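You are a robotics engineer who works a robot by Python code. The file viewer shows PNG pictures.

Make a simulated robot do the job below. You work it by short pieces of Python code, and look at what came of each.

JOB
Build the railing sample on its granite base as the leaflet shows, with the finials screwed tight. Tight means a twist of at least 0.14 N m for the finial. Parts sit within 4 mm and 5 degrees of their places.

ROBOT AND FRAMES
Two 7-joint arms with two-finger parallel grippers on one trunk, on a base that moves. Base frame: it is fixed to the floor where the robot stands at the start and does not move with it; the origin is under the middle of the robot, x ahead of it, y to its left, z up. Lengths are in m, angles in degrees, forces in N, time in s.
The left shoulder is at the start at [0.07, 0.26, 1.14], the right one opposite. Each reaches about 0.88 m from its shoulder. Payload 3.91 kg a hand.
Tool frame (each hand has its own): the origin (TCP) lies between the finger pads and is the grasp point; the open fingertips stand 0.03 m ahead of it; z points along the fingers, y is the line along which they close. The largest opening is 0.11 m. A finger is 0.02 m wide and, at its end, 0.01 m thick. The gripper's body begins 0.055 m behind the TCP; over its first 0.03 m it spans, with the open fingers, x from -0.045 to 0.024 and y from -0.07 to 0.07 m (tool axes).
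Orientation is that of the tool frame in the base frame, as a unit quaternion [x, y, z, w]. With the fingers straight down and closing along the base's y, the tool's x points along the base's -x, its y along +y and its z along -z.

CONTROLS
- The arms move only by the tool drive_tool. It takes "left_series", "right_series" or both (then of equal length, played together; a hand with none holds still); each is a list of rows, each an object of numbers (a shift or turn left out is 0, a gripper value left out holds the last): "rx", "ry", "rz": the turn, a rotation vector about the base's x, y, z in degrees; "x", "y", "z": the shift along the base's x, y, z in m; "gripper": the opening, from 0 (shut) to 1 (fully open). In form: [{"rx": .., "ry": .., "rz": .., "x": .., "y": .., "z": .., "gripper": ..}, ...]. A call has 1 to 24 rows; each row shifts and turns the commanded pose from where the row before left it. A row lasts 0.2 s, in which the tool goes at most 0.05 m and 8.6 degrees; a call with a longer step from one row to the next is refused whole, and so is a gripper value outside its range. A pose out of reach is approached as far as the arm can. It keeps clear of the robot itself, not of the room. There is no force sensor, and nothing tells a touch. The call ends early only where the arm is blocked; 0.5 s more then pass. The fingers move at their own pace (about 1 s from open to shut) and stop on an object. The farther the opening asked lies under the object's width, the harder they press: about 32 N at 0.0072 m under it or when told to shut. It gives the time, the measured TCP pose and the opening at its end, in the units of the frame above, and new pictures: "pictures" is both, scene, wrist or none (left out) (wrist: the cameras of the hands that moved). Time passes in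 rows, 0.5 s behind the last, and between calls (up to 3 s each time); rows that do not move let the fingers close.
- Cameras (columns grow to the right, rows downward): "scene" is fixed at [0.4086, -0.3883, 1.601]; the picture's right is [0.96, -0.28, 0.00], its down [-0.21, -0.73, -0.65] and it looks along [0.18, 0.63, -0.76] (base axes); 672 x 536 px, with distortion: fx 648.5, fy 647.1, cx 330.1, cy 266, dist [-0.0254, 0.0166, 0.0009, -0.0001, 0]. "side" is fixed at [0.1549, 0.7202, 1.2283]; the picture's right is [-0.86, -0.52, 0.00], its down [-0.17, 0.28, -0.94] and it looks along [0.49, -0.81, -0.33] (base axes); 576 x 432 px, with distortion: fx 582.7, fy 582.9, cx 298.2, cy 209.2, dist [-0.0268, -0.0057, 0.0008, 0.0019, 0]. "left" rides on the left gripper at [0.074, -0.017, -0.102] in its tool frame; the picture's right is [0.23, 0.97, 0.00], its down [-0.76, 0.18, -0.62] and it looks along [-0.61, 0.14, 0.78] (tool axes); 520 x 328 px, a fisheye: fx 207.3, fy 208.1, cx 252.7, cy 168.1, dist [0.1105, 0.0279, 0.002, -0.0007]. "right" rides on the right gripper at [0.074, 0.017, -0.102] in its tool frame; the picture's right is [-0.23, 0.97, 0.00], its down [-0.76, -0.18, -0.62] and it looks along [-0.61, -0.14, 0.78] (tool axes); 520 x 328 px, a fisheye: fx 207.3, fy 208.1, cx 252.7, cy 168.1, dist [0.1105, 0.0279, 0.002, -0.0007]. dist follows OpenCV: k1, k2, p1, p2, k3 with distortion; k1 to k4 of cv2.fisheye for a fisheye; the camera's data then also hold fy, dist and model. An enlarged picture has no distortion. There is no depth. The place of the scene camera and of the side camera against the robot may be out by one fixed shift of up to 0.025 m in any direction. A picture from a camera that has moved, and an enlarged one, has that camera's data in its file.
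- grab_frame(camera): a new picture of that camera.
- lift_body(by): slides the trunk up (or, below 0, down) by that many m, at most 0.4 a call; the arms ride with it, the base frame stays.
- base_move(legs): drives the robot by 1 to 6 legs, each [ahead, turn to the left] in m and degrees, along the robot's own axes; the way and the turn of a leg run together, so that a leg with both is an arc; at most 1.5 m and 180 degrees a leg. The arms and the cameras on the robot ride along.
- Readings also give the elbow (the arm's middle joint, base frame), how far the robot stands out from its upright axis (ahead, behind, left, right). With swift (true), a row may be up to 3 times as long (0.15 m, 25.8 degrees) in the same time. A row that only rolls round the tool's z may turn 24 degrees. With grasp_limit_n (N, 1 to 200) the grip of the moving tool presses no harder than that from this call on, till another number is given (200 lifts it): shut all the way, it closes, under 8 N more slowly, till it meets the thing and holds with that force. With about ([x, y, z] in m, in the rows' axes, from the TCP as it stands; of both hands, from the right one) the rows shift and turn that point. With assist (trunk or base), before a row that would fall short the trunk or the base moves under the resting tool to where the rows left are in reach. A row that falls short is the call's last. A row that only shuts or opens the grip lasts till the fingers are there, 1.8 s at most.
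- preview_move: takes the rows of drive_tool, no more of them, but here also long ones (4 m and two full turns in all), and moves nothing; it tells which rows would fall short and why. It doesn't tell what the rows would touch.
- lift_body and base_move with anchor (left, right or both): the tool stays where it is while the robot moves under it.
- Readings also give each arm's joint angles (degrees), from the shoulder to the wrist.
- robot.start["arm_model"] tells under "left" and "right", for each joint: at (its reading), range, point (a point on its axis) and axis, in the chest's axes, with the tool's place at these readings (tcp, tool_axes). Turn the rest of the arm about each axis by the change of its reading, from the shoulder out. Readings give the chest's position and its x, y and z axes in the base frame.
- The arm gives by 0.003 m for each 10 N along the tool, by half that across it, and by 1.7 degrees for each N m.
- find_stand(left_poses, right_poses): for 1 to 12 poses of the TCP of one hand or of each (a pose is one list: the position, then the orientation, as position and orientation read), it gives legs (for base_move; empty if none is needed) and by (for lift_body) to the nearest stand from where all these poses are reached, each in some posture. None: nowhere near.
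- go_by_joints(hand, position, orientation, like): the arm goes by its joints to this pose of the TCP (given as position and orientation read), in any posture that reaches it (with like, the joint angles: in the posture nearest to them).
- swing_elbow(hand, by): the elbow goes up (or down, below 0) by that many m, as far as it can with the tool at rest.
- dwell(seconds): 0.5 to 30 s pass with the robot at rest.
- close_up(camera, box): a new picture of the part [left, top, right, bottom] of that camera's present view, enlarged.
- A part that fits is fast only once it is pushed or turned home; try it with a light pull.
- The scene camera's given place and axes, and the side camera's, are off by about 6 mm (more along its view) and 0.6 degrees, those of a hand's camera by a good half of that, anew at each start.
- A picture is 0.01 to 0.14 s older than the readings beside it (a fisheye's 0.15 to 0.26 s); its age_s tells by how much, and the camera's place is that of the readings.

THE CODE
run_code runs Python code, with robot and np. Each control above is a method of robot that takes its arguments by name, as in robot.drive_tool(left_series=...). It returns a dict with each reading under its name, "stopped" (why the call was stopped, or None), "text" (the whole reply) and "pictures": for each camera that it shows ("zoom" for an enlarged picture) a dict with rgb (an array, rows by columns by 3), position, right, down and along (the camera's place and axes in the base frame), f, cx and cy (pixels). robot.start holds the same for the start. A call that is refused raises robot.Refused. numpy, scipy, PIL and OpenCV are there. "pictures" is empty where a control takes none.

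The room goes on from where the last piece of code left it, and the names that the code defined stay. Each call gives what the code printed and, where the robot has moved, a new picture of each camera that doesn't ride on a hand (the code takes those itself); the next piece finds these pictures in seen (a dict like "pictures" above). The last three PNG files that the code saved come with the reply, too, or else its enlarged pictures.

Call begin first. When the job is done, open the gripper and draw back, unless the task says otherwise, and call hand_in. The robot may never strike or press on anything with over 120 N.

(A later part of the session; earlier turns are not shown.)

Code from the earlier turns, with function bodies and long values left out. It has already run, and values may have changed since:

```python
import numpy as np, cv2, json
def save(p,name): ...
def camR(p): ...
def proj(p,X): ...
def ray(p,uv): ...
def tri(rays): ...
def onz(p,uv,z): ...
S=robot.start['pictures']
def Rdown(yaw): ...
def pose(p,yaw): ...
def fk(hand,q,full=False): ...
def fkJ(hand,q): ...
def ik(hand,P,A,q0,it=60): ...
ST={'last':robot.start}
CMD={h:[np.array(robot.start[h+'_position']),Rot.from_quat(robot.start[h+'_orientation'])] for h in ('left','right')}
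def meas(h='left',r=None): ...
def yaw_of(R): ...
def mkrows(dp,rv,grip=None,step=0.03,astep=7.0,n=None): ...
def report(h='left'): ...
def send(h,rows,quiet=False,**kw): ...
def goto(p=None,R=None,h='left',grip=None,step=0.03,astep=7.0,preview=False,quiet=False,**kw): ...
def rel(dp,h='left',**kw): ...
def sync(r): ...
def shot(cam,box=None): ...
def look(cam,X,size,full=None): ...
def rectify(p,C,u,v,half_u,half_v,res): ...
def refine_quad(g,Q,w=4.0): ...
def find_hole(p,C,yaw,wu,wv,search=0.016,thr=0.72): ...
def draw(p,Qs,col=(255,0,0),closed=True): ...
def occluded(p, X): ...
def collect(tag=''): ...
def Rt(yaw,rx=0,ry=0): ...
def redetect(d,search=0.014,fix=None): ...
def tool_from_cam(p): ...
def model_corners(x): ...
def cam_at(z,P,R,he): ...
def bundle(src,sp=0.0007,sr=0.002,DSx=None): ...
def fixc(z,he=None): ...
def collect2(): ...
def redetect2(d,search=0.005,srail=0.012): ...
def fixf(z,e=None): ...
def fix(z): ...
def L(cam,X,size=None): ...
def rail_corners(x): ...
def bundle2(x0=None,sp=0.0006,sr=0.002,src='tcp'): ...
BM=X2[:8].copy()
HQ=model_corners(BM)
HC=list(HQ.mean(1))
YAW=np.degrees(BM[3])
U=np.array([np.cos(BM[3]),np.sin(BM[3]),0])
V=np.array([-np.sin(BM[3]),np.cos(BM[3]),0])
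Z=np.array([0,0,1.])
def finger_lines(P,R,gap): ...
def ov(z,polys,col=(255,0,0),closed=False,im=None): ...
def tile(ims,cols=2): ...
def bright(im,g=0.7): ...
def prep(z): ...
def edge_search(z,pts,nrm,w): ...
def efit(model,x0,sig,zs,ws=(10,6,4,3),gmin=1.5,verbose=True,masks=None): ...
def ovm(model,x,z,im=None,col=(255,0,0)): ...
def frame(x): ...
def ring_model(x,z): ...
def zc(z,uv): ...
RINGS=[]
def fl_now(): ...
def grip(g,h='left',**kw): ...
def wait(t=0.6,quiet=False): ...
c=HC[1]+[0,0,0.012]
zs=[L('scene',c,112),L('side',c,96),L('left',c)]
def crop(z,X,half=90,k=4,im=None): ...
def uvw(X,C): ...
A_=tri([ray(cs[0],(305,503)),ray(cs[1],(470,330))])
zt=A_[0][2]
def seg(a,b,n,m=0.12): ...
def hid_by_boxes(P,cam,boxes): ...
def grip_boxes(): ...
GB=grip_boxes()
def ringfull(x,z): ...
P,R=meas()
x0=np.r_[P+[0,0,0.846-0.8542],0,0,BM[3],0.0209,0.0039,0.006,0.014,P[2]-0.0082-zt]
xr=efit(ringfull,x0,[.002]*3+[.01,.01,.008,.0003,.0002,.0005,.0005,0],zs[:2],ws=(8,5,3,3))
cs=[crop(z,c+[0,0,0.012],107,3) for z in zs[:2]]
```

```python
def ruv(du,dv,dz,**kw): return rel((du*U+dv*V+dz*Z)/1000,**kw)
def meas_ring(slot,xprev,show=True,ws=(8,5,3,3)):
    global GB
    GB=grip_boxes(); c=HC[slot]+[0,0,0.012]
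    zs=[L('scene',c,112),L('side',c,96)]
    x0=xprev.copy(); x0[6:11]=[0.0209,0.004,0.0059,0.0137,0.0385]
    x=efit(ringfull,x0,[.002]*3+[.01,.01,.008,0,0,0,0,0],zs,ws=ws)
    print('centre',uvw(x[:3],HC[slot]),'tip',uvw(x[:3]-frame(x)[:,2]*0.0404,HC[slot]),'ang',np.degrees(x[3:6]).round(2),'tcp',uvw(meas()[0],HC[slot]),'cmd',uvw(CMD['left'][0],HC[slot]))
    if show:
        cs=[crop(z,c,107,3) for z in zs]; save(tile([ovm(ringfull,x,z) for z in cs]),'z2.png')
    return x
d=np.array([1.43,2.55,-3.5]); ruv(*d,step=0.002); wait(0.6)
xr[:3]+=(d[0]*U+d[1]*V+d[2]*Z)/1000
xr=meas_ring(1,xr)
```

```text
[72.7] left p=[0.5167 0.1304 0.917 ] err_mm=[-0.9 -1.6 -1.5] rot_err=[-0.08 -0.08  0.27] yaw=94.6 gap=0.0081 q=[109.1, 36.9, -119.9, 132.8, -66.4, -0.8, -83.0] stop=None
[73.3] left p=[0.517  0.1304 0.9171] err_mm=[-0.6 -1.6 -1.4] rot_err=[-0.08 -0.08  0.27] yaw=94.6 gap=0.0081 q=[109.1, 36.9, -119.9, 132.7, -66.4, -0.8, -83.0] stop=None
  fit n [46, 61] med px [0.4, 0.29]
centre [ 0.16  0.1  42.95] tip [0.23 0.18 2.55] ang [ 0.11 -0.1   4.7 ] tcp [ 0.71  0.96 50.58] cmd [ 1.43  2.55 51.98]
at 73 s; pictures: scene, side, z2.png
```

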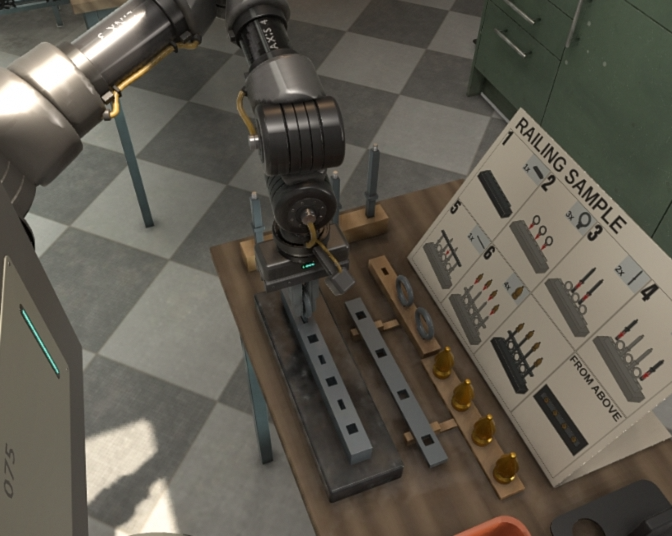

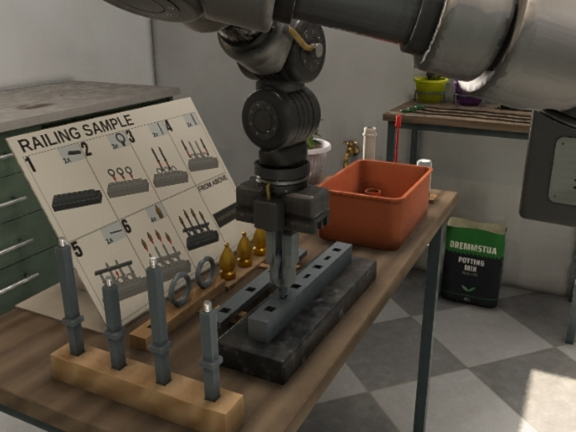

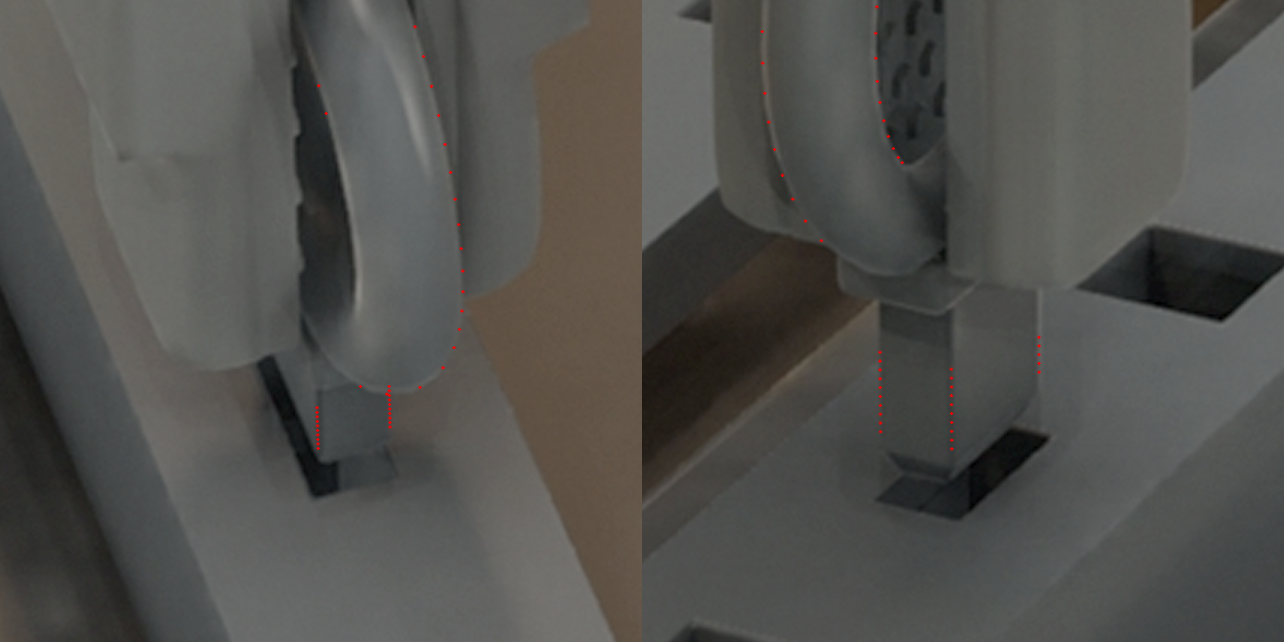

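```python
ruv(-0.2,-0.15,-6,step=0.0015); xr[2]-=0.006; xr=meas_ring(1,xr,False)
ez=(meas()[0]-CMD['left'][0])[2]
if ez<0.0003:
    ruv(0,0,-5,step=0.0015); ez=(meas()[0]-CMD['left'][0])[2]; xr[2]-=0.005
    if ez<0.0003:
        ruv(0,0,-4,step=0.001); xr[2]-=0.004
wait(); xr=meas_ring(1,xr)
```

```text
[74.5] left p=[0.5169 0.1312 0.9126] err_mm=[-0.5 -0.7  0.1] rot_err=[-0.08 -0.08  0.27] yaw=94.6 gap=0.0081 q=[108.3, 36.9, -120.1, 132.4, -66.3, -1.6, -83.3] stop=None
  fit n [44, 60] med px [0.39, 0.37]
centre [ 0.07  0.49 38.25] tip [ 0.35  0.4  -2.15] ang [-0.13 -0.4   4.67] tcp [ 0.67  1.76 46.08] cmd [ 1.23  2.4  45.98]
[75.6] left p=[0.517  0.1304 0.9057] err_mm=[-0.4 -1.5 -1.8] rot_err=[-0.08 -0.08  0.27] yaw=94.6 gap=0.0081 q=[107.4, 36.8, -120.3, 132.1, -66.1, -2.4, -83.6] stop=None
[76.7] left p=[0.5168 0.1303 0.902 ] err_mm=[-0.6 -1.6 -1.5] rot_err=[-0.08 -0.08  0.27] yaw=94.6 gap=0.0081 q=[106.7, 36.7, -120.4, 131.8, -66.0, -3.1, -83.8] stop=None
[77.3] left p=[0.5168 0.1303 0.902 ] err_mm=[-0.6 -1.6 -1.5] rot_err=[-0.08 -0.08  0.27] yaw=94.6 gap=0.0081 q=[106.7, 36.7, -120.4, 131.8, -66.0, -3.1, -83.8] stop=None
  fit n [28, 39] med px [0.21, 0.37]
centre [ 0.26  0.24 27.66] tip [  0.29   0.25 -12.74] ang [ 0.02 -0.04  4.71] tcp [ 0.5   0.87 35.48] cmd [ 1.23  2.4  36.98]
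at 77 s; pictures: scene, side, z2.png
```

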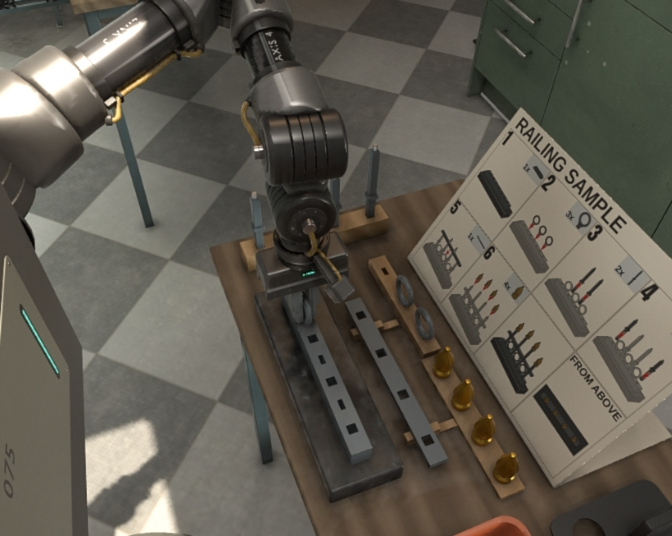

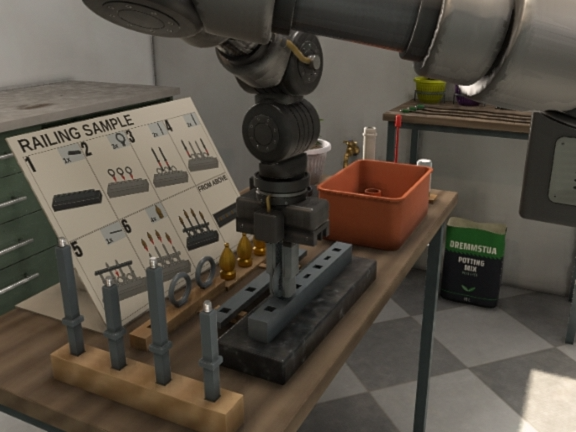

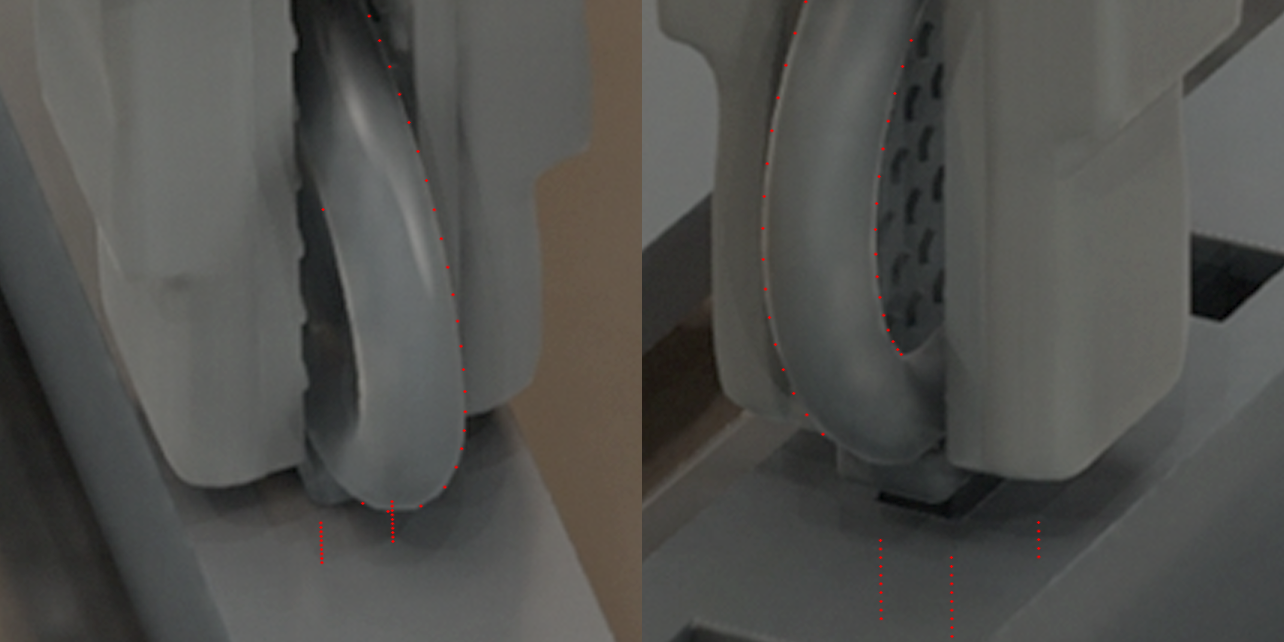

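```python
for k in range(4):
    ruv(0,0,-1.75,step=0.001,quiet=True); wait(0.5)
xr[2]-=0.0026; xr=meas_ring(1,xr)
```

```text
[78.3] left p=[0.5173 0.1312 0.9015] err_mm=[-0.1 -0.7 -0.3] rot_err=[-0.16 -0.01  0.27] yaw=94.6 gap=0.0081 q=[106.6, 36.9, -120.4, 131.6, -65.9, -3.1, -84.2] stop=None
[79.4] left p=[0.517  0.131  0.8988] err_mm=[-0.4 -0.9 -1.2] rot_err=[-0.08 -0.08  0.27] yaw=94.6 gap=0.0081 q=[106.3, 36.7, -120.5, 131.6, -65.9, -3.4, -84.1] stop=None
[80.4] left p=[0.5169 0.131  0.8988] err_mm=[-0.5 -0.9  0.5] rot_err=[-0.08 -0.08  0.27] yaw=94.6 gap=0.0081 q=[106.3, 36.7, -120.5, 131.6, -65.9, -3.5, -84.1] stop=None
[81.5] left p=[0.5169 0.1309 0.8988] err_mm=[-0.5 -1.   2.3] rot_err=[-0.07 -0.25  0.27] yaw=94.6 gap=0.0081 q=[106.2, 36.7, -120.5, 131.5, -66.0, -3.5, -84.1] stop=None
  fit n [33, 41] med px [0.26, 0.35]
centre [ 0.16  0.48 24.83] tip [ -0.08   0.58 -15.57] ang [0.15 0.34 4.69] tcp [ 0.65  1.46 32.28] cmd [ 1.23  2.4  29.98]
at 82 s; pictures: scene, side, z2.png
```

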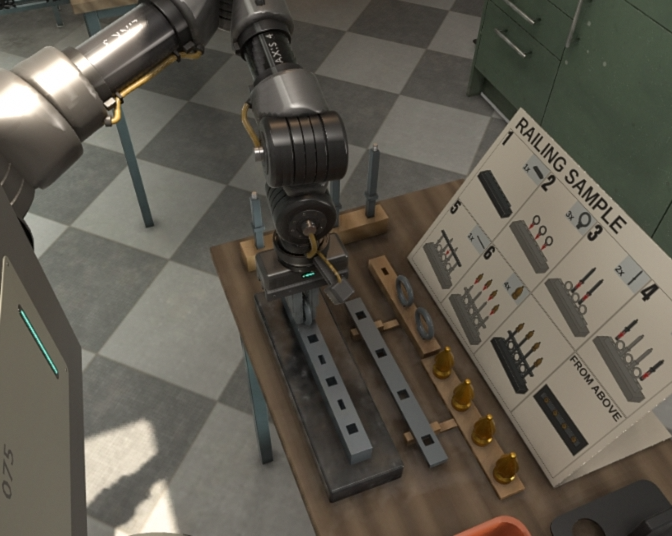

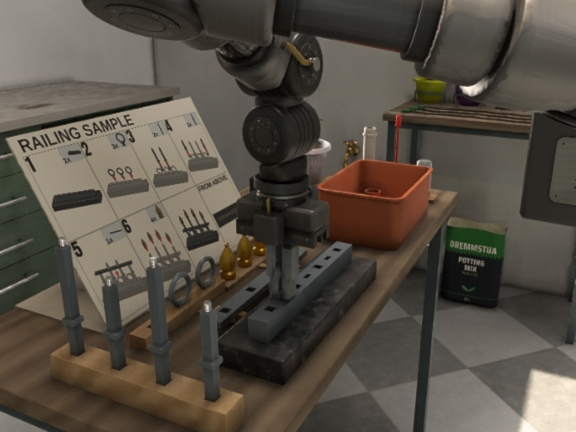

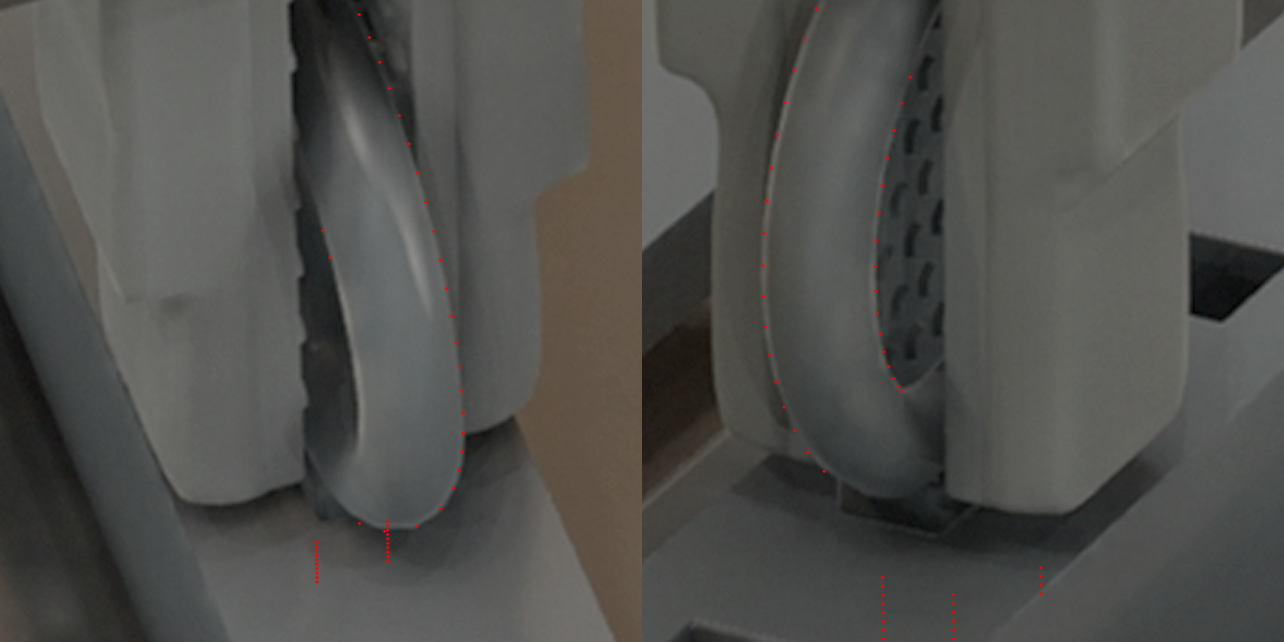

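```python
ruv(0,0,3.5,step=0.001,quiet=True); wait(0.5)
ruv(0,0,1.5,step=0.001,quiet=True); wait(0.5)
xr=meas_ring(1,xr,False)
ruv(0,0,-6.5,step=0.001,quiet=True); wait(0.5)
xr=meas_ring(1,xr)
```

```text
[83.0] left p=[0.517  0.1309 0.8988] err_mm=[-0.4 -1.  -1.2] rot_err=[-0.08 -0.08  0.27] yaw=94.6 gap=0.0081 q=[106.3, 36.7, -120.4, 131.6, -66.0, -3.4, -84.0] stop=None
[84.0] left p=[0.5167 0.1307 0.9001] err_mm=[-0.7 -1.2 -1.4] rot_err=[-0.08 -0.08  0.27] yaw=94.6 gap=0.0081 q=[106.4, 36.7, -120.3, 131.7, -66.1, -3.3, -84.0] stop=None
  fit n [33, 42] med px [0.36, 0.33]
centre [ 0.21  0.38 25.52] tip [ -0.26   0.37 -14.88] ang [-0.02  0.67  4.63] tcp [ 0.43  1.28 33.58] cmd [ 1.23  2.4  34.98]
[86.0] left p=[0.5168 0.1314 0.9003] err_mm=[-0.6 -0.5  5.3] rot_err=[-0.24 -0.09  0.11] yaw=94.5 gap=0.0081 q=[106.1, 36.9, -120.3, 131.4, -66.0, -3.5, -84.4] stop=None
  fit n [36, 41] med px [0.31, 0.36]
centre [ 0.22  0.51 24.83] tip [ -0.1    0.41 -15.57] ang [-0.14  0.45  4.63] tcp [ 0.59  1.97 33.78] cmd [ 1.23  2.4  28.48]
at 86 s; pictures: scene, side, z2.png
```

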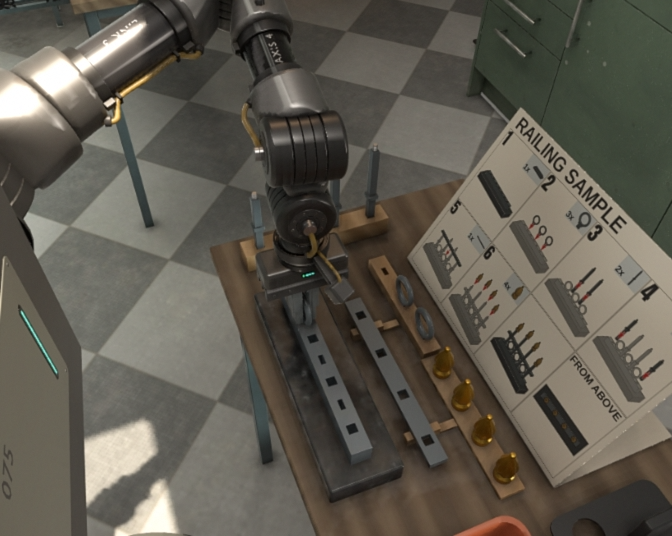

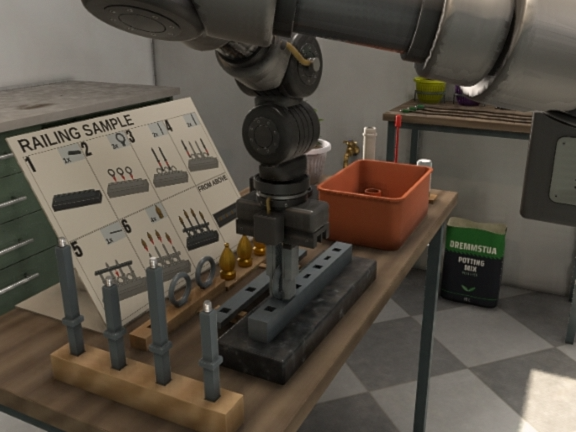

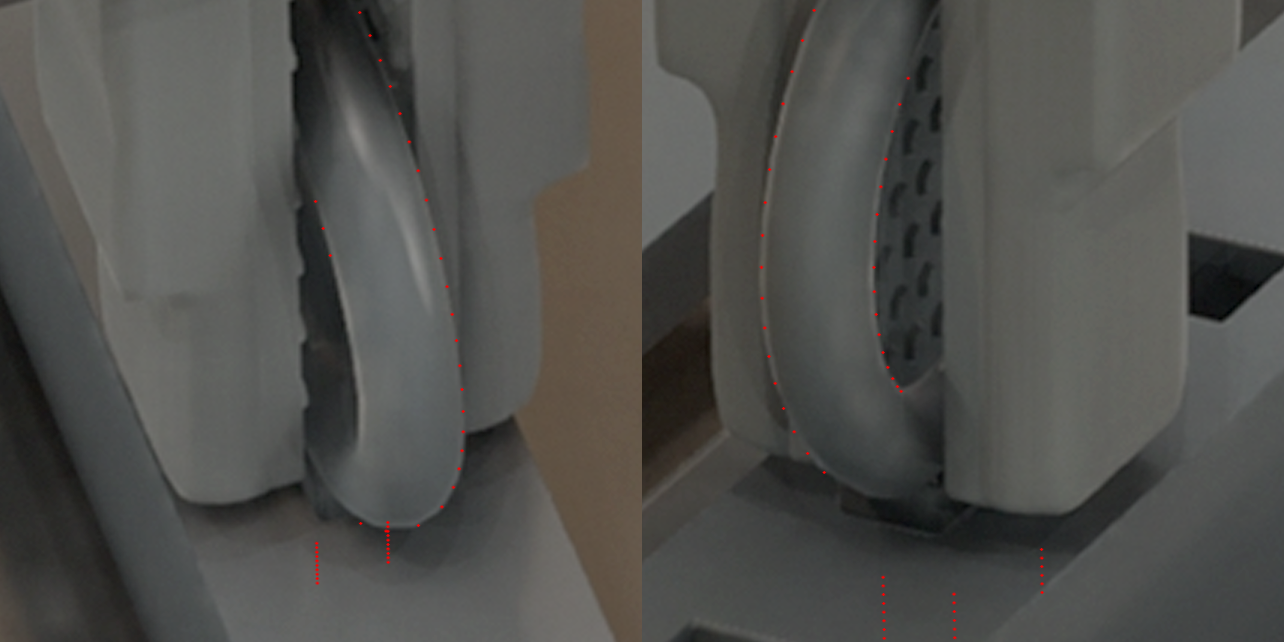

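```python
ruv(0,0,4.2,step=0.0015,quiet=True); grip(0.32); rel((0,0,0.075),step=0.015)
def servo(target,R=None,tol=0.0007,n=2):
    for k in range(n):
        wait(0.5,True); e=np.array(target)-meas()[0]
        if np.linalg.norm(e)<tol: break
        rel(e,step=0.004,quiet=True)
    report()
def pick_ring(i):
    c=RINGS[i][0][:3]
    goto((c[0],c[1],0.97),Rdown(95.55),quiet=True)
    goto((c[0]+0.0015,c[1]+0.0008,0.87),step=0.02,quiet=True)
    servo((c[0],c[1]-0.0007,0.87),n=1)
    rel((0,0,-0.0155),step=0.005,quiet=True); wait()
    z=L('left',c); im=ovm(ring_model,RINGS[i][0],z,ov(z,fl_now(),(0,255,0),im=bright(z['rgb'])))
    grip(0); P=meas()[0].copy()
    assert 0.006<ST['last']['left_finger_gap']<0.0095
    rel((0,0,0.024),step=0.004,quiet=True); rel((0,0,0.09),quiet=True)
    return c-P,im
def hover_ring(slot,off):
    goto((HC[slot][0]+0.0012,HC[slot][1]+0.0015,0.968),Rdown(90+YAW-0.3),quiet=True)
    goto((HC[slot][0]+0.0012,HC[slot][1]+0.0015,0.922),step=0.01,quiet=True); wait(0.8)
    x=np.r_[meas()[0]+off,0,0,BM[3],np.zeros(5)]
    return meas_ring(slot,x,ws=(10,6,4,3))
off,im=pick_ring(1); print(off); xr=hover_ring(3,off); save(im,'z1.png')
```

```text
[87.6] left p=[0.516  0.1314 0.898 ] err_mm=[-1.4 -0.5 -1.2] rot_err=[-0.07 -0.25  0.27] yaw=94.6 gap=0.0352 q=[106.0, 36.8, -120.3, 131.8, -66.1, -3.9, -83.9] stop=None
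[89.0] left p=[0.5189 0.1307 0.9732] err_mm=[ 1.5 -1.2 -1. ] rot_err=[-0.23 -0.25  0.27] yaw=94.6 gap=0.0352 q=[116.4, 38.2, -116.7, 134.6, -68.7, 7.8, -81.5] stop=None
[93.6] left p=[0.6773 0.153  0.8711] err_mm=[-1.9 -1.2  0.4] rot_err=[-0.17  0.15  0.04] yaw=95.6 gap=0.0352 q=[101.3, 29.8, -124.0, 91.1, -61.4, 9.5, -112.9] stop=None
[95.4] left p=[0.6798 0.1528 0.853 ] err_mm=[ 0.6 -1.4 -2.2] rot_err=[-0.17  0.15  0.04] yaw=95.6 gap=0.0352 q=[99.4, 29.3, -124.3, 89.8, -60.2, 8.5, -113.5] stop=None
[96.2] left p=[0.679  0.1552 0.8532] err_mm=[-0.2  1.  -2. ] rot_err=[-0.25  0.23  0.04] yaw=95.6 gap=0.0082 q=[99.4, 29.4, -124.4, 89.7, -60.2, 8.6, -113.7] stop=None
[-0.001  -0.0012 -0.0072]
[103.0] left p=[0.5236 0.0575 0.9207] err_mm=[ 0.2 -1.8 -1.3] rot_err=[-0.07 -0.25  0.18] yaw=94.5 gap=0.0082 q=[106.4, 25.0, -114.7, 129.1, -67.2, 0.5, -73.6] stop=None
  fit n [40, 66] med px [0.47, 0.33]
centre [ 0.62 -0.04 45.33] tip [0.34 1.14 4.95] ang [1.68 0.39 5.11] tcp [ 1.37 -0.43 54.18] cmd [ 1.32  1.4  55.48]
at 103 s; pictures: scene, side, z2.png, z1.png
```

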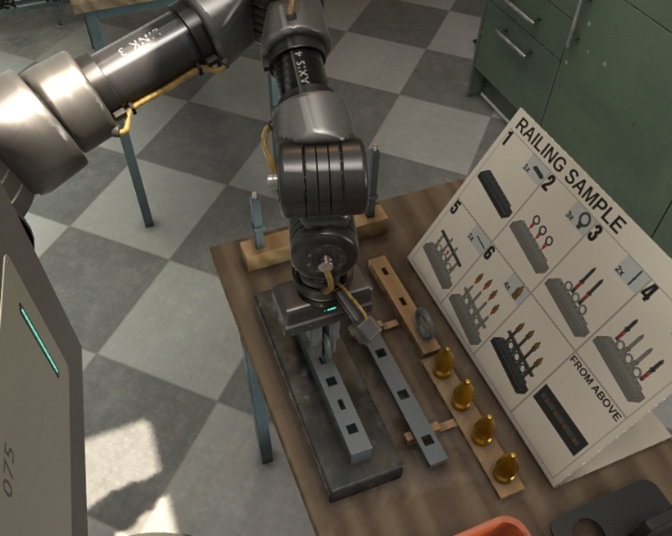

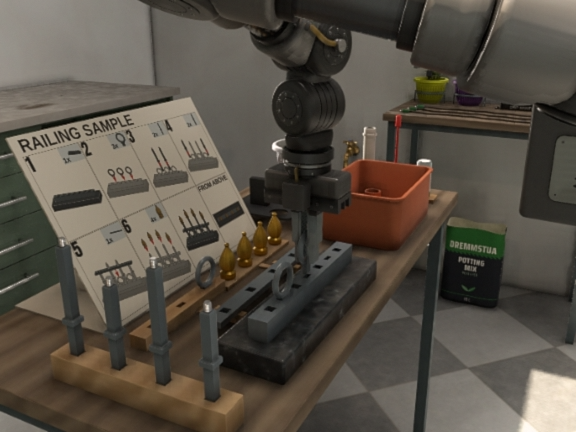

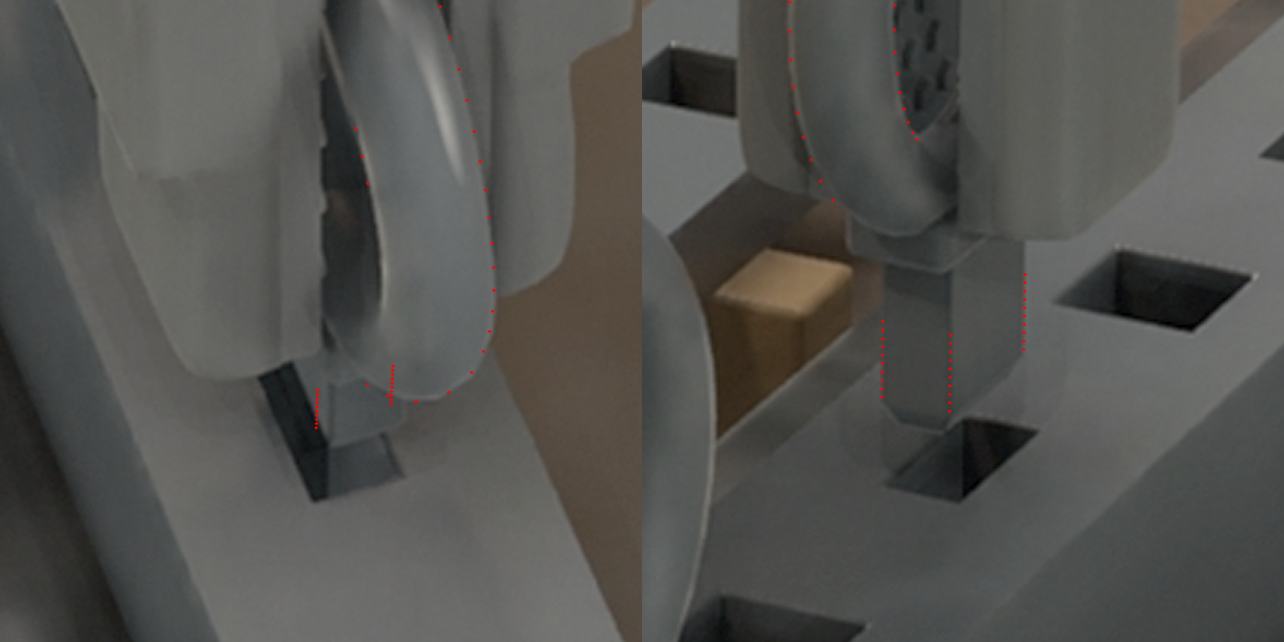

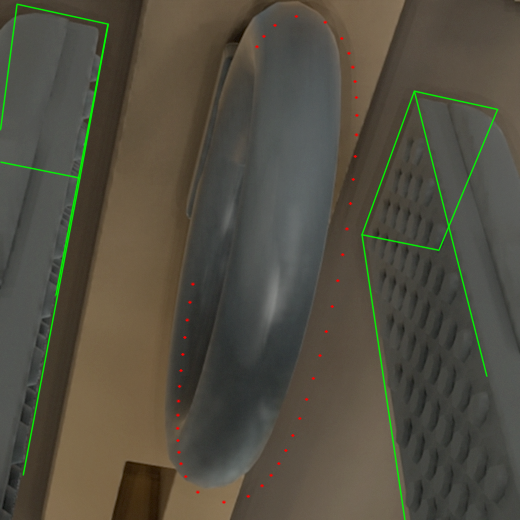

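```python
def escore(model,x,zs):
    tot=0
    for z in zs:
        Pm,Tm,vis=model(x,z); uv=proj(z,Pm); t=proj(z,Pm+Tm*1e-4)-uv; t/=np.linalg.norm(t,axis=1)[:,None]+1e-12; n=np.c_[t[:,1],-t[:,0]]
        s,g=edge_search(z,uv,n,3); tot+=(np.exp(-0.5*(s/0.8)**2)*np.minimum(g/2.5,1))[vis].mean()
    return tot/len(zs)
def meas_ring(slot,xprev,show=True,multi=True):
    global GB,cs
    GB=grip_boxes(); c=HC[slot]+[0,0,0.012]
    zs=[L('scene',c,112),L('side',c,96)]
    x0=xprev.copy(); x0[3:11]=[0,0,BM[3],0.0209,0.004,0.0059,0.0137,0.0385]; best=None
    for du,dv in ([(0,0),(1,0),(-1,0),(0,1.5),(0,-1.5),(1,1.5),(-1,-1.5)] if multi else [(0,0)]):
        x1=x0.copy(); x1[:3]+=(du*U+dv*V)/1000
        x=efit(ringfull,x1,[.002]*3+[.003,.003,.003,0,0,0,0,0],zs,ws=(8,5,3,3),gmin=0.7,verbose=False); sc=escore(ringfull,x,zs)
        if best is None or sc>best[0]: best=(sc,x)
    x=best[1]
    print('score',round(best[0],2),'centre',uvw(x[:3],HC[slot]),'tip',uvw(x[:3]-frame(x)[:,2]*0.0404,HC[slot]),'ang',np.degrees(x[3:6]).round(2),'tcp',uvw(meas()[0],HC[slot]),'cmd',uvw(CMD['left'][0],HC[slot]))
    if show:
        cs=[crop(z,c,107,3) for z in zs]; save(tile([ovm(ringfull,x,z) for z in cs]),'z2.png')
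    return x
xr=meas_ring(3,xr)
A_=tri([ray(cs[0],(330,443)),ray(cs[1],(1025-642,352))]); print(uvw(A_[0],HC[3])+[2.95,6.85,0],A_[1])
```

```text
score 0.69 centre [ 0.66 -0.16 45.5 ] tip [0.64 0.48 5.11] ang [0.9  0.03 5.02] tcp [ 1.37 -0.43 54.18] cmd [ 1.32  1.4  55.48]
[ 0.97 -0.24  6.83] [np.float64(0.00011003792480949461), np.float64(0.00011003792480957647)]
at 103 s; pictures: z2.png
```

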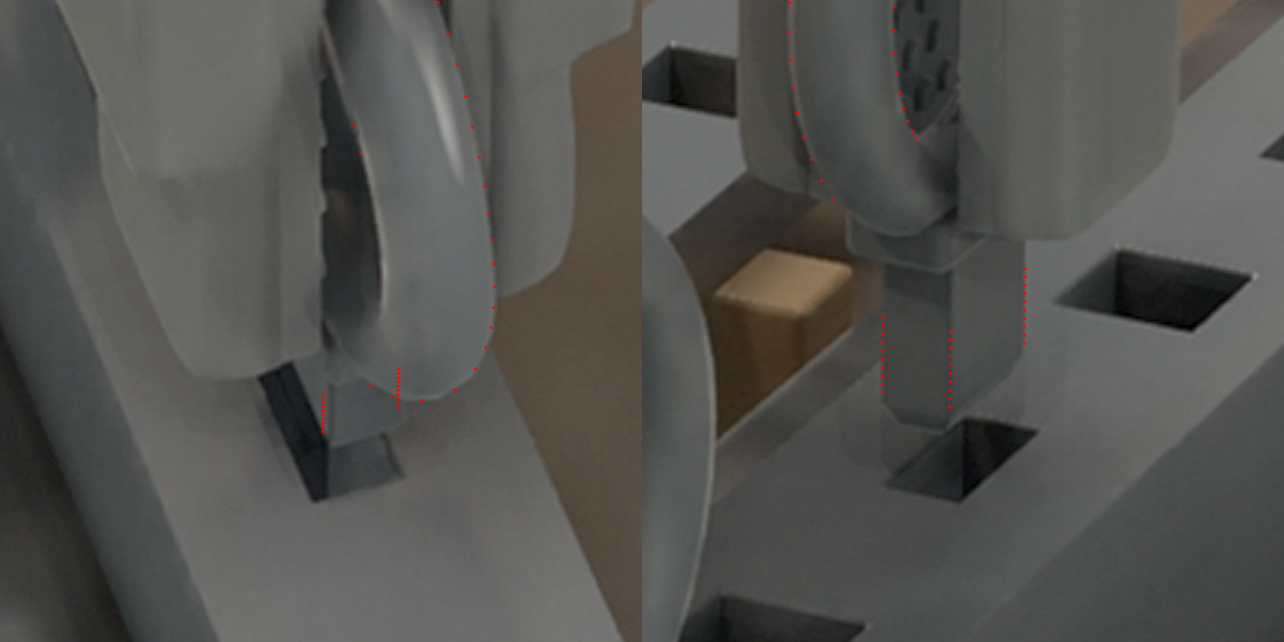

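```python
def insert_ring(slot,x,du,dv):
    h=uvw(x[:3],HC[slot])[2]; x=x.copy()
    ruv(du,dv,-(h-43),step=0.0015,quiet=True); wait(0.5,True); e0=(meas()[0]-CMD['left'][0])[2]
    x[:3]+=(du*U+dv*V-(h-43)*Z)/1000
    ruv(0,0,-8,step=0.0015,quiet=True); wait(0.5); x[2]-=0.008
    x=meas_ring(slot,x,False,False); h=uvw(x[:3],HC[slot])[2]
    assert h<36.8,'not entered'
    ruv(0,0,-(h-24.8)-4,step=0.0015,quiet=True); wait(0.5); x[2]=HC[slot][2]+0.0248
    x=meas_ring(slot,x,True,False); return x
xr=insert_ring(3,xr,-0.85,0.15)
```

```text
[106.1] left p=[0.5222 0.0576 0.91  ] err_mm=[-0.3 -1.8 -1.5] rot_err=[ 0.01 -0.16  0.27] yaw=94.6 gap=0.0082 q=[105.7, 24.7, -116.2, 128.8, -66.1, -1.0, -74.0] stop=None
score 0.71 centre [ 0.04  0.4  35.77] tip [ 0.28  0.5  -4.63] ang [ 0.13 -0.35  4.92] tcp [-0.01 -0.22 43.48] cmd [ 0.47  1.55 44.98]
[108.8] left p=[0.5215 0.0583 0.8994] err_mm=[-1.  -1.1  2.9] rot_err=[-0.23 -0.25  0.27] yaw=94.6 gap=0.0082 q=[104.0, 24.7, -116.7, 128.2, -65.8, -2.6, -74.7] stop=None
score 0.56 centre [-0.68  0.38 25.18] tip [ -0.53   0.36 -15.22] ang [-0.02 -0.22  4.78] tcp [-0.65  0.54 32.88] cmd [ 0.47  1.55 30.01]
at 109 s; pictures: scene, side, z2.png
```

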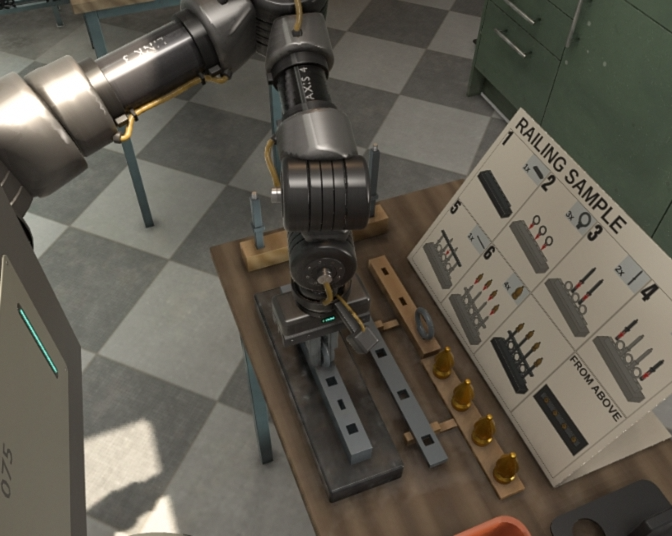

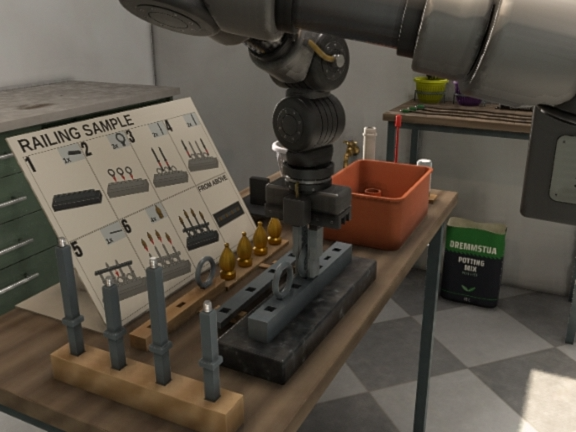

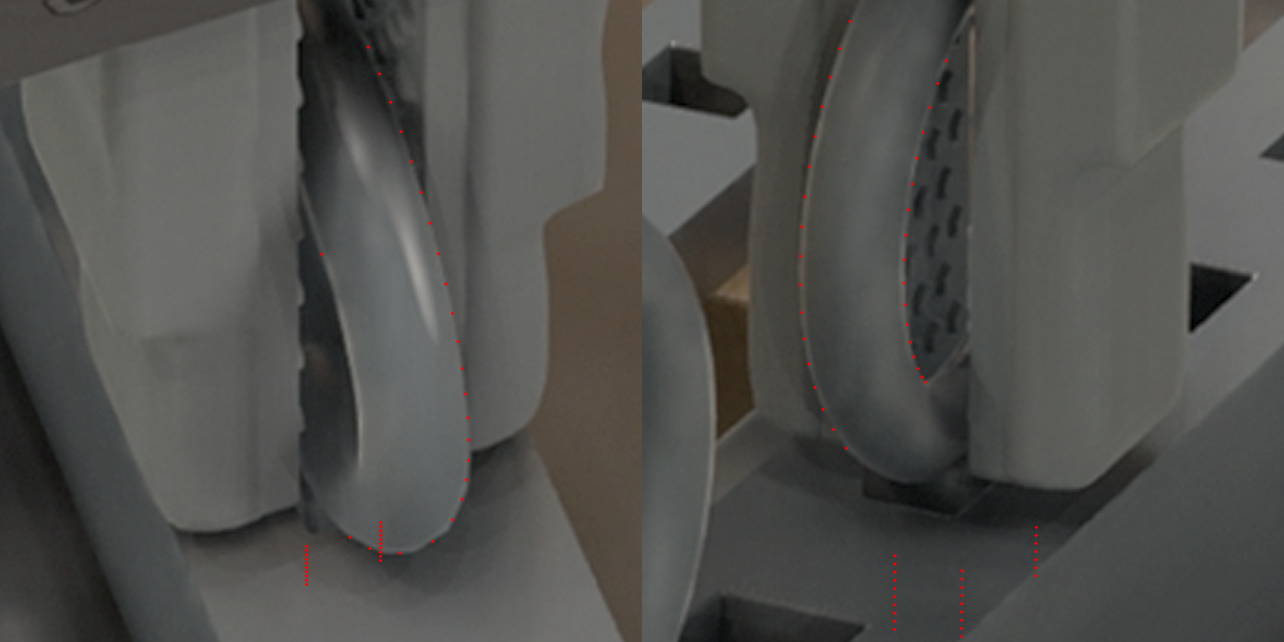

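```python
ruv(0,0,3.5,step=0.0015,quiet=True); grip(0.32); rel((0,0,0.075),step=0.015)
off,im=pick_ring(2); print(off)
def hover_ring(slot,off):
    goto((HC[slot][0]+0.0005,HC[slot][1]+0.0015,0.968),Rdown(90+YAW-0.3),quiet=True)
    goto((HC[slot][0]+0.0005,HC[slot][1]+0.0015,0.922),step=0.01,quiet=True); wait(0.8)
    x=np.r_[meas()[0]+off,0,0,BM[3],np.zeros(5)]
    return meas_ring(slot,x)
xr=hover_ring(5,np.array([0,-0.0005,-0.008]))
```

```text
[110.3] left p=[0.5216 0.0584 0.8984] err_mm=[-0.9 -1.  -1.6] rot_err=[-0.07 -0.25  0.43] yaw=94.8 gap=0.0351 q=[103.9, 24.5, -116.7, 128.2, -65.9, -2.7, -74.4] stop=None
[111.9] left p=[0.5214 0.057  0.9754] err_mm=[-1.1 -2.4  0.4] rot_err=[-0.07 -0.25  0.43] yaw=94.8 gap=0.0351 q=[114.1, 26.1, -111.9, 131.3, -67.8, 8.9, -71.9] stop=None
[116.4] left p=[0.6837 0.0884 0.8708] err_mm=[-1.6 -2.4 -1.9] rot_err=[-0.4  -0.1   0.04] yaw=95.6 gap=0.0351 q=[101.3, 21.7, -123.0, 89.3, -60.9, 10.8, -106.3] stop=None
[118.2] left p=[0.6841 0.0902 0.856 ] err_mm=[-1.2 -0.6 -1.2] rot_err=[-0.4  -0.1   0.04] yaw=95.6 gap=0.0351 q=[99.6, 21.5, -123.5, 88.4, -59.9, 9.7, -106.8] stop=None
[119.2] left p=[0.6842 0.0902 0.8559] err_mm=[-1.1 -0.6 -1.3] rot_err=[-0.32 -0.18 -0.04] yaw=95.5 gap=0.0078 q=[99.6, 21.5, -123.5, 88.3, -59.9, 9.7, -106.8] stop=None
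[ 0.0003 -0.0006 -0.0099]
[125.9] left p=[ 0.53   -0.0138  0.9207] err_mm=[ 1.5 -1.5 -1.3] rot_err=[-0.08 -0.08  0.27] yaw=94.6 gap=0.0078 q=[105.4, 13.9, -112.1, 122.4, -66.7, 3.1, -68.4] stop=None
score 0.83 centre [ 0.63 -0.23 44.37] tip [ 0.84 -0.38  3.97] ang [-0.2  -0.3   4.78] tcp [ 1.97 -0.21 54.18] cmd [ 0.62  1.45 55.48]
at 126 s; pictures: scene, side, z2.png
```

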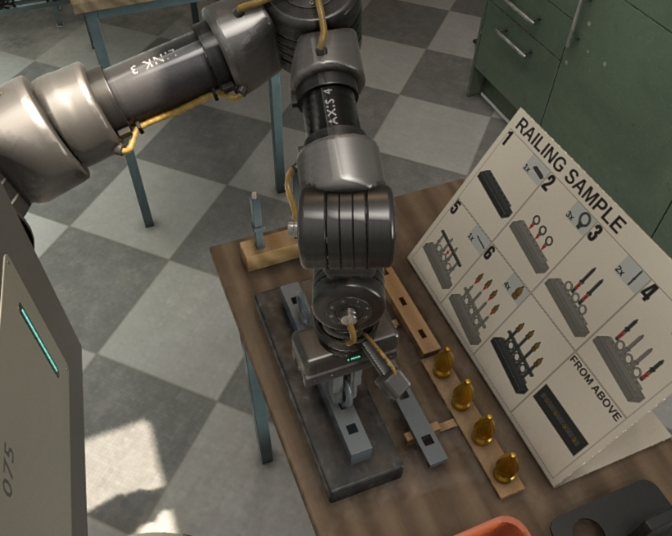

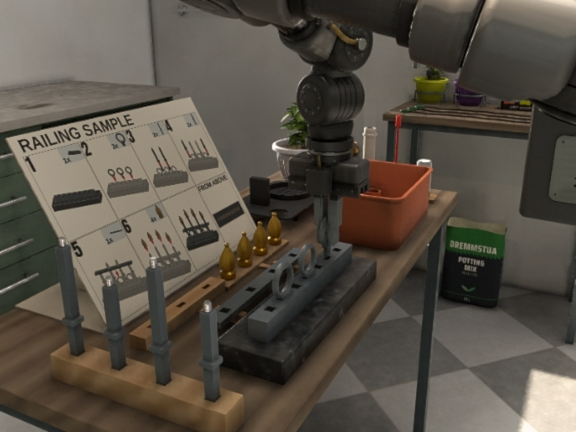

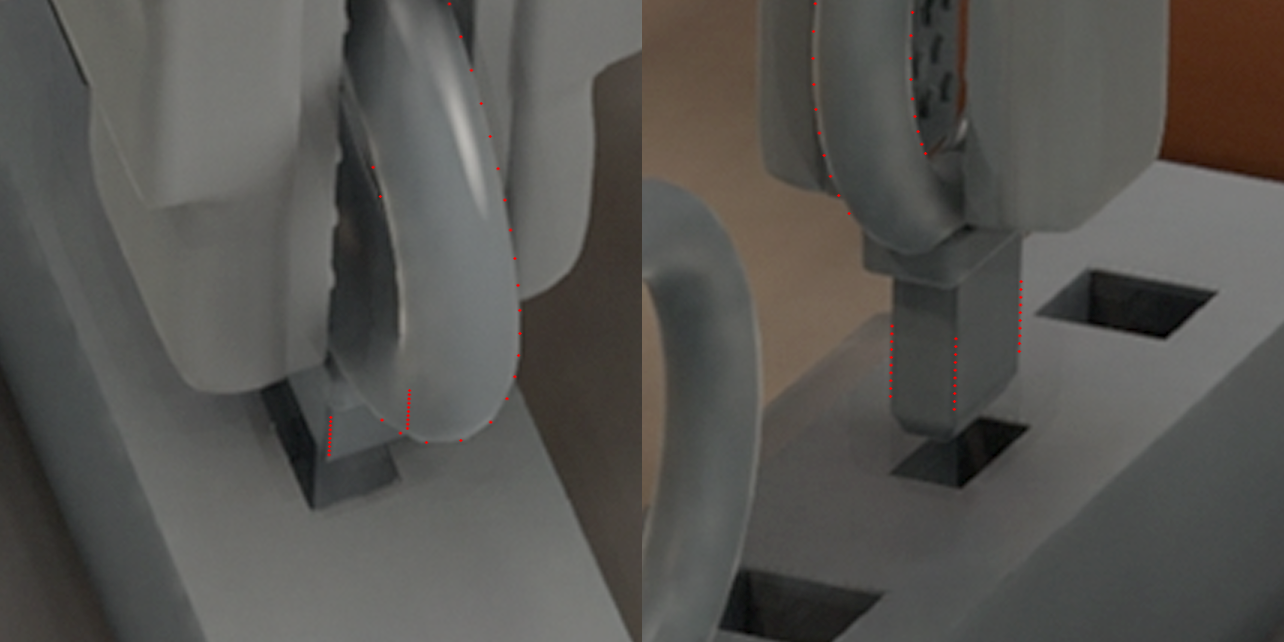

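```python
xr=insert_ring(5,xr,-0.8,0.3)
```

```text
[128.9] left p=[ 0.5264 -0.0132  0.9114] err_mm=[-1.3 -1.2 -1.2] rot_err=[-0.16 -0.17  0.27] yaw=94.6 gap=0.0078 q=[104.2, 13.8, -112.7, 122.4, -66.5, 1.4, -68.4] stop=None
score 0.68 centre [-0.65  0.16 34.64] tip [-0.33  0.16 -5.76] ang [-0.01 -0.46  4.68] tcp [-1.57  0.68 44.88] cmd [-0.18  1.75 46.11]
[131.5] left p=[ 0.5271 -0.0138  0.9016] err_mm=[-0.6 -1.8  2.8] rot_err=[-0.16 -0.17  0.27] yaw=94.6 gap=0.0078 q=[102.8, 13.6, -113.3, 121.5, -66.3, 0.3, -69.2] stop=None
score 0.59 centre [-0.56  0.27 25.14] tip [ -0.37   0.29 -15.26] ang [ 0.03 -0.27  4.88] tcp [-0.92  0.03 35.08] cmd [-0.18  1.75 32.27]
at 132 s; pictures: scene, side, z2.png
```

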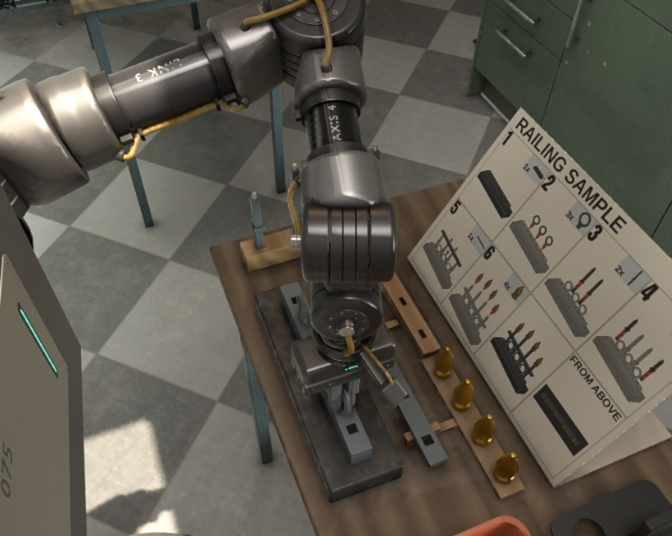

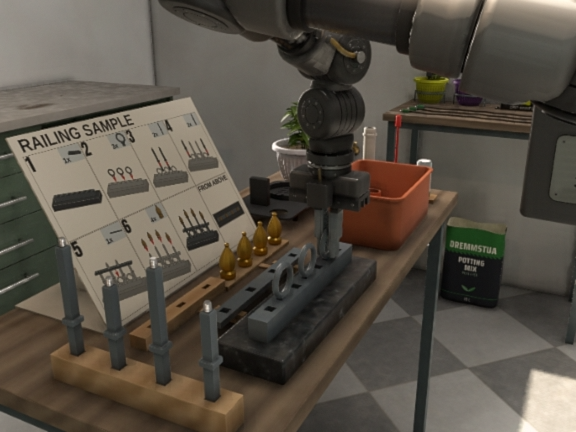

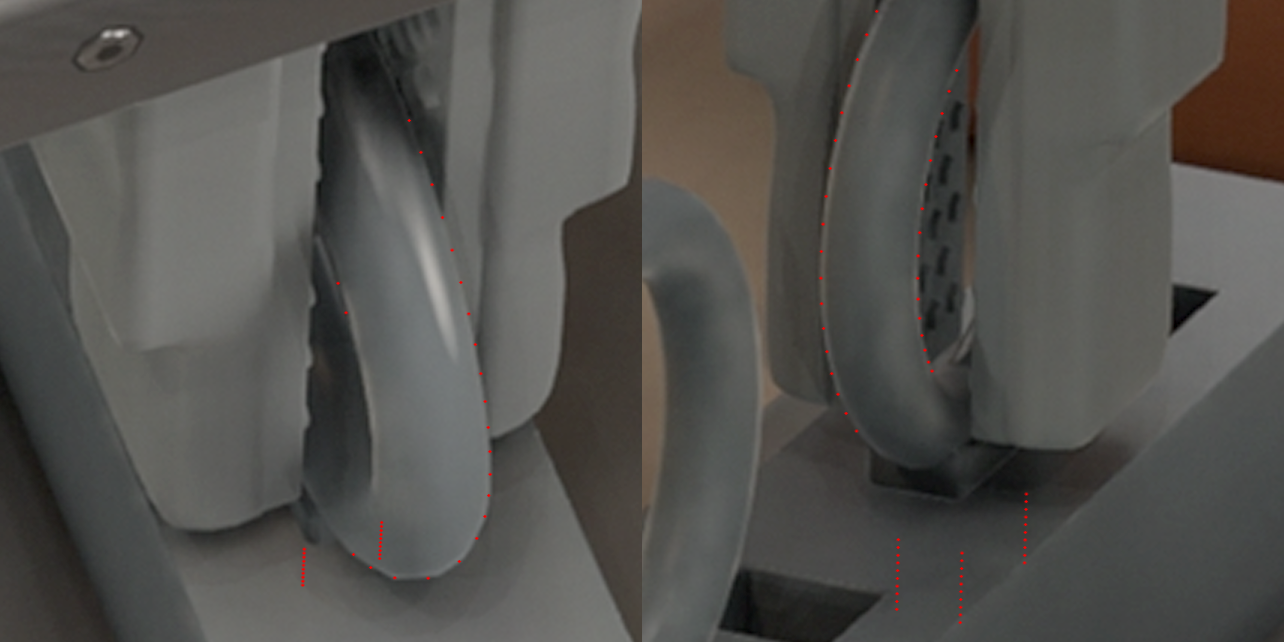

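```python
ruv(0,0,3.5,step=0.0015,quiet=True); grip(0.32); rel((0,0,0.075),step=0.015,quiet=True)
goto((0.58,0.10,1.09),Rdown(95),grip=1.0); wait(0.8)
# rectified leaflet from the scene camera
TL=tri([ray(fixf(dict(S['scene'],cam='scene')),(520,107)),ray(fixf(dict(S['side'],cam='side')),(9,140))])[0]
BL=onz(fixf(dict(S['scene'],cam='scene')),(409,257),0.802); BR=onz(fixf(dict(S['scene'],cam='scene')),(556,485),0.802); print(TL,BL,BR)
eu=(BR-BL); Wd=np.linalg.norm(eu); eu/=Wd; ev=BL-TL; ev-=eu*(ev@eu); Ht=np.linalg.norm(ev); ev/=Ht; Cl=BL+eu*Wd/2-ev*Ht/2
acc=None
for a in(-0.36,-0.12,0.12,0.36):
    for b in(-0.3,0,0.3):
        z=L('scene',Cl+eu*a*Wd+ev*b*Ht,150); im,us,vs=rectify(z,Cl,eu,ev,Wd/2,Ht/2,0.0003)
        ok=cv2.erode((~((im[...,0]>200)&(im[...,1]<120)&(im[...,2]>200))).astype(np.uint8),np.ones((7,7)))>0
        if acc is None: acc=np.zeros_like(im)
        acc[ok]=im[ok]
save(bright(acc),'z1.png')
zb=[L('scene',(0.58,0.32,0.9),170),L('side',(0.58,0.32,0.9),260)]
save(tile([bright(z['rgb']) for z in zb]),'z2.png')
```

```text
[133.1] left p=[ 0.5268 -0.0138  0.9009] err_mm=[-0.9 -1.8 -1.4] rot_err=[-0.08 -0.08 -0.14] yaw=94.2 gap=0.0348 q=[102.8, 13.6, -113.3, 121.8, -66.3, 0.1, -69.4] stop=None
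[136.3] left p=[0.5789 0.0984 1.0886] err_mm=[-1.1 -1.6 -1.4] rot_err=[-0.32 -0.18  0.03] yaw=95.0 gap=0.1096 q=[130.0, 30.6, -115.5, 117.4, -70.6, 28.2, -90.3] stop=None
[137.1] left p=[0.5793 0.0983 1.0884] err_mm=[-0.7 -1.7 -1.6] rot_err=[-0.32 -0.18 -0.06] yaw=94.9 gap=0.1096 q=[129.9, 30.5, -115.5, 117.4, -70.7, 28.2, -90.2] stop=None
[0.8685 0.2625 1.0649] [0.7273 0.252  0.802 ] [ 0.7707 -0.1652  0.802 ]
at 137 s; pictures: scene, side, z1.png, z2.png
```

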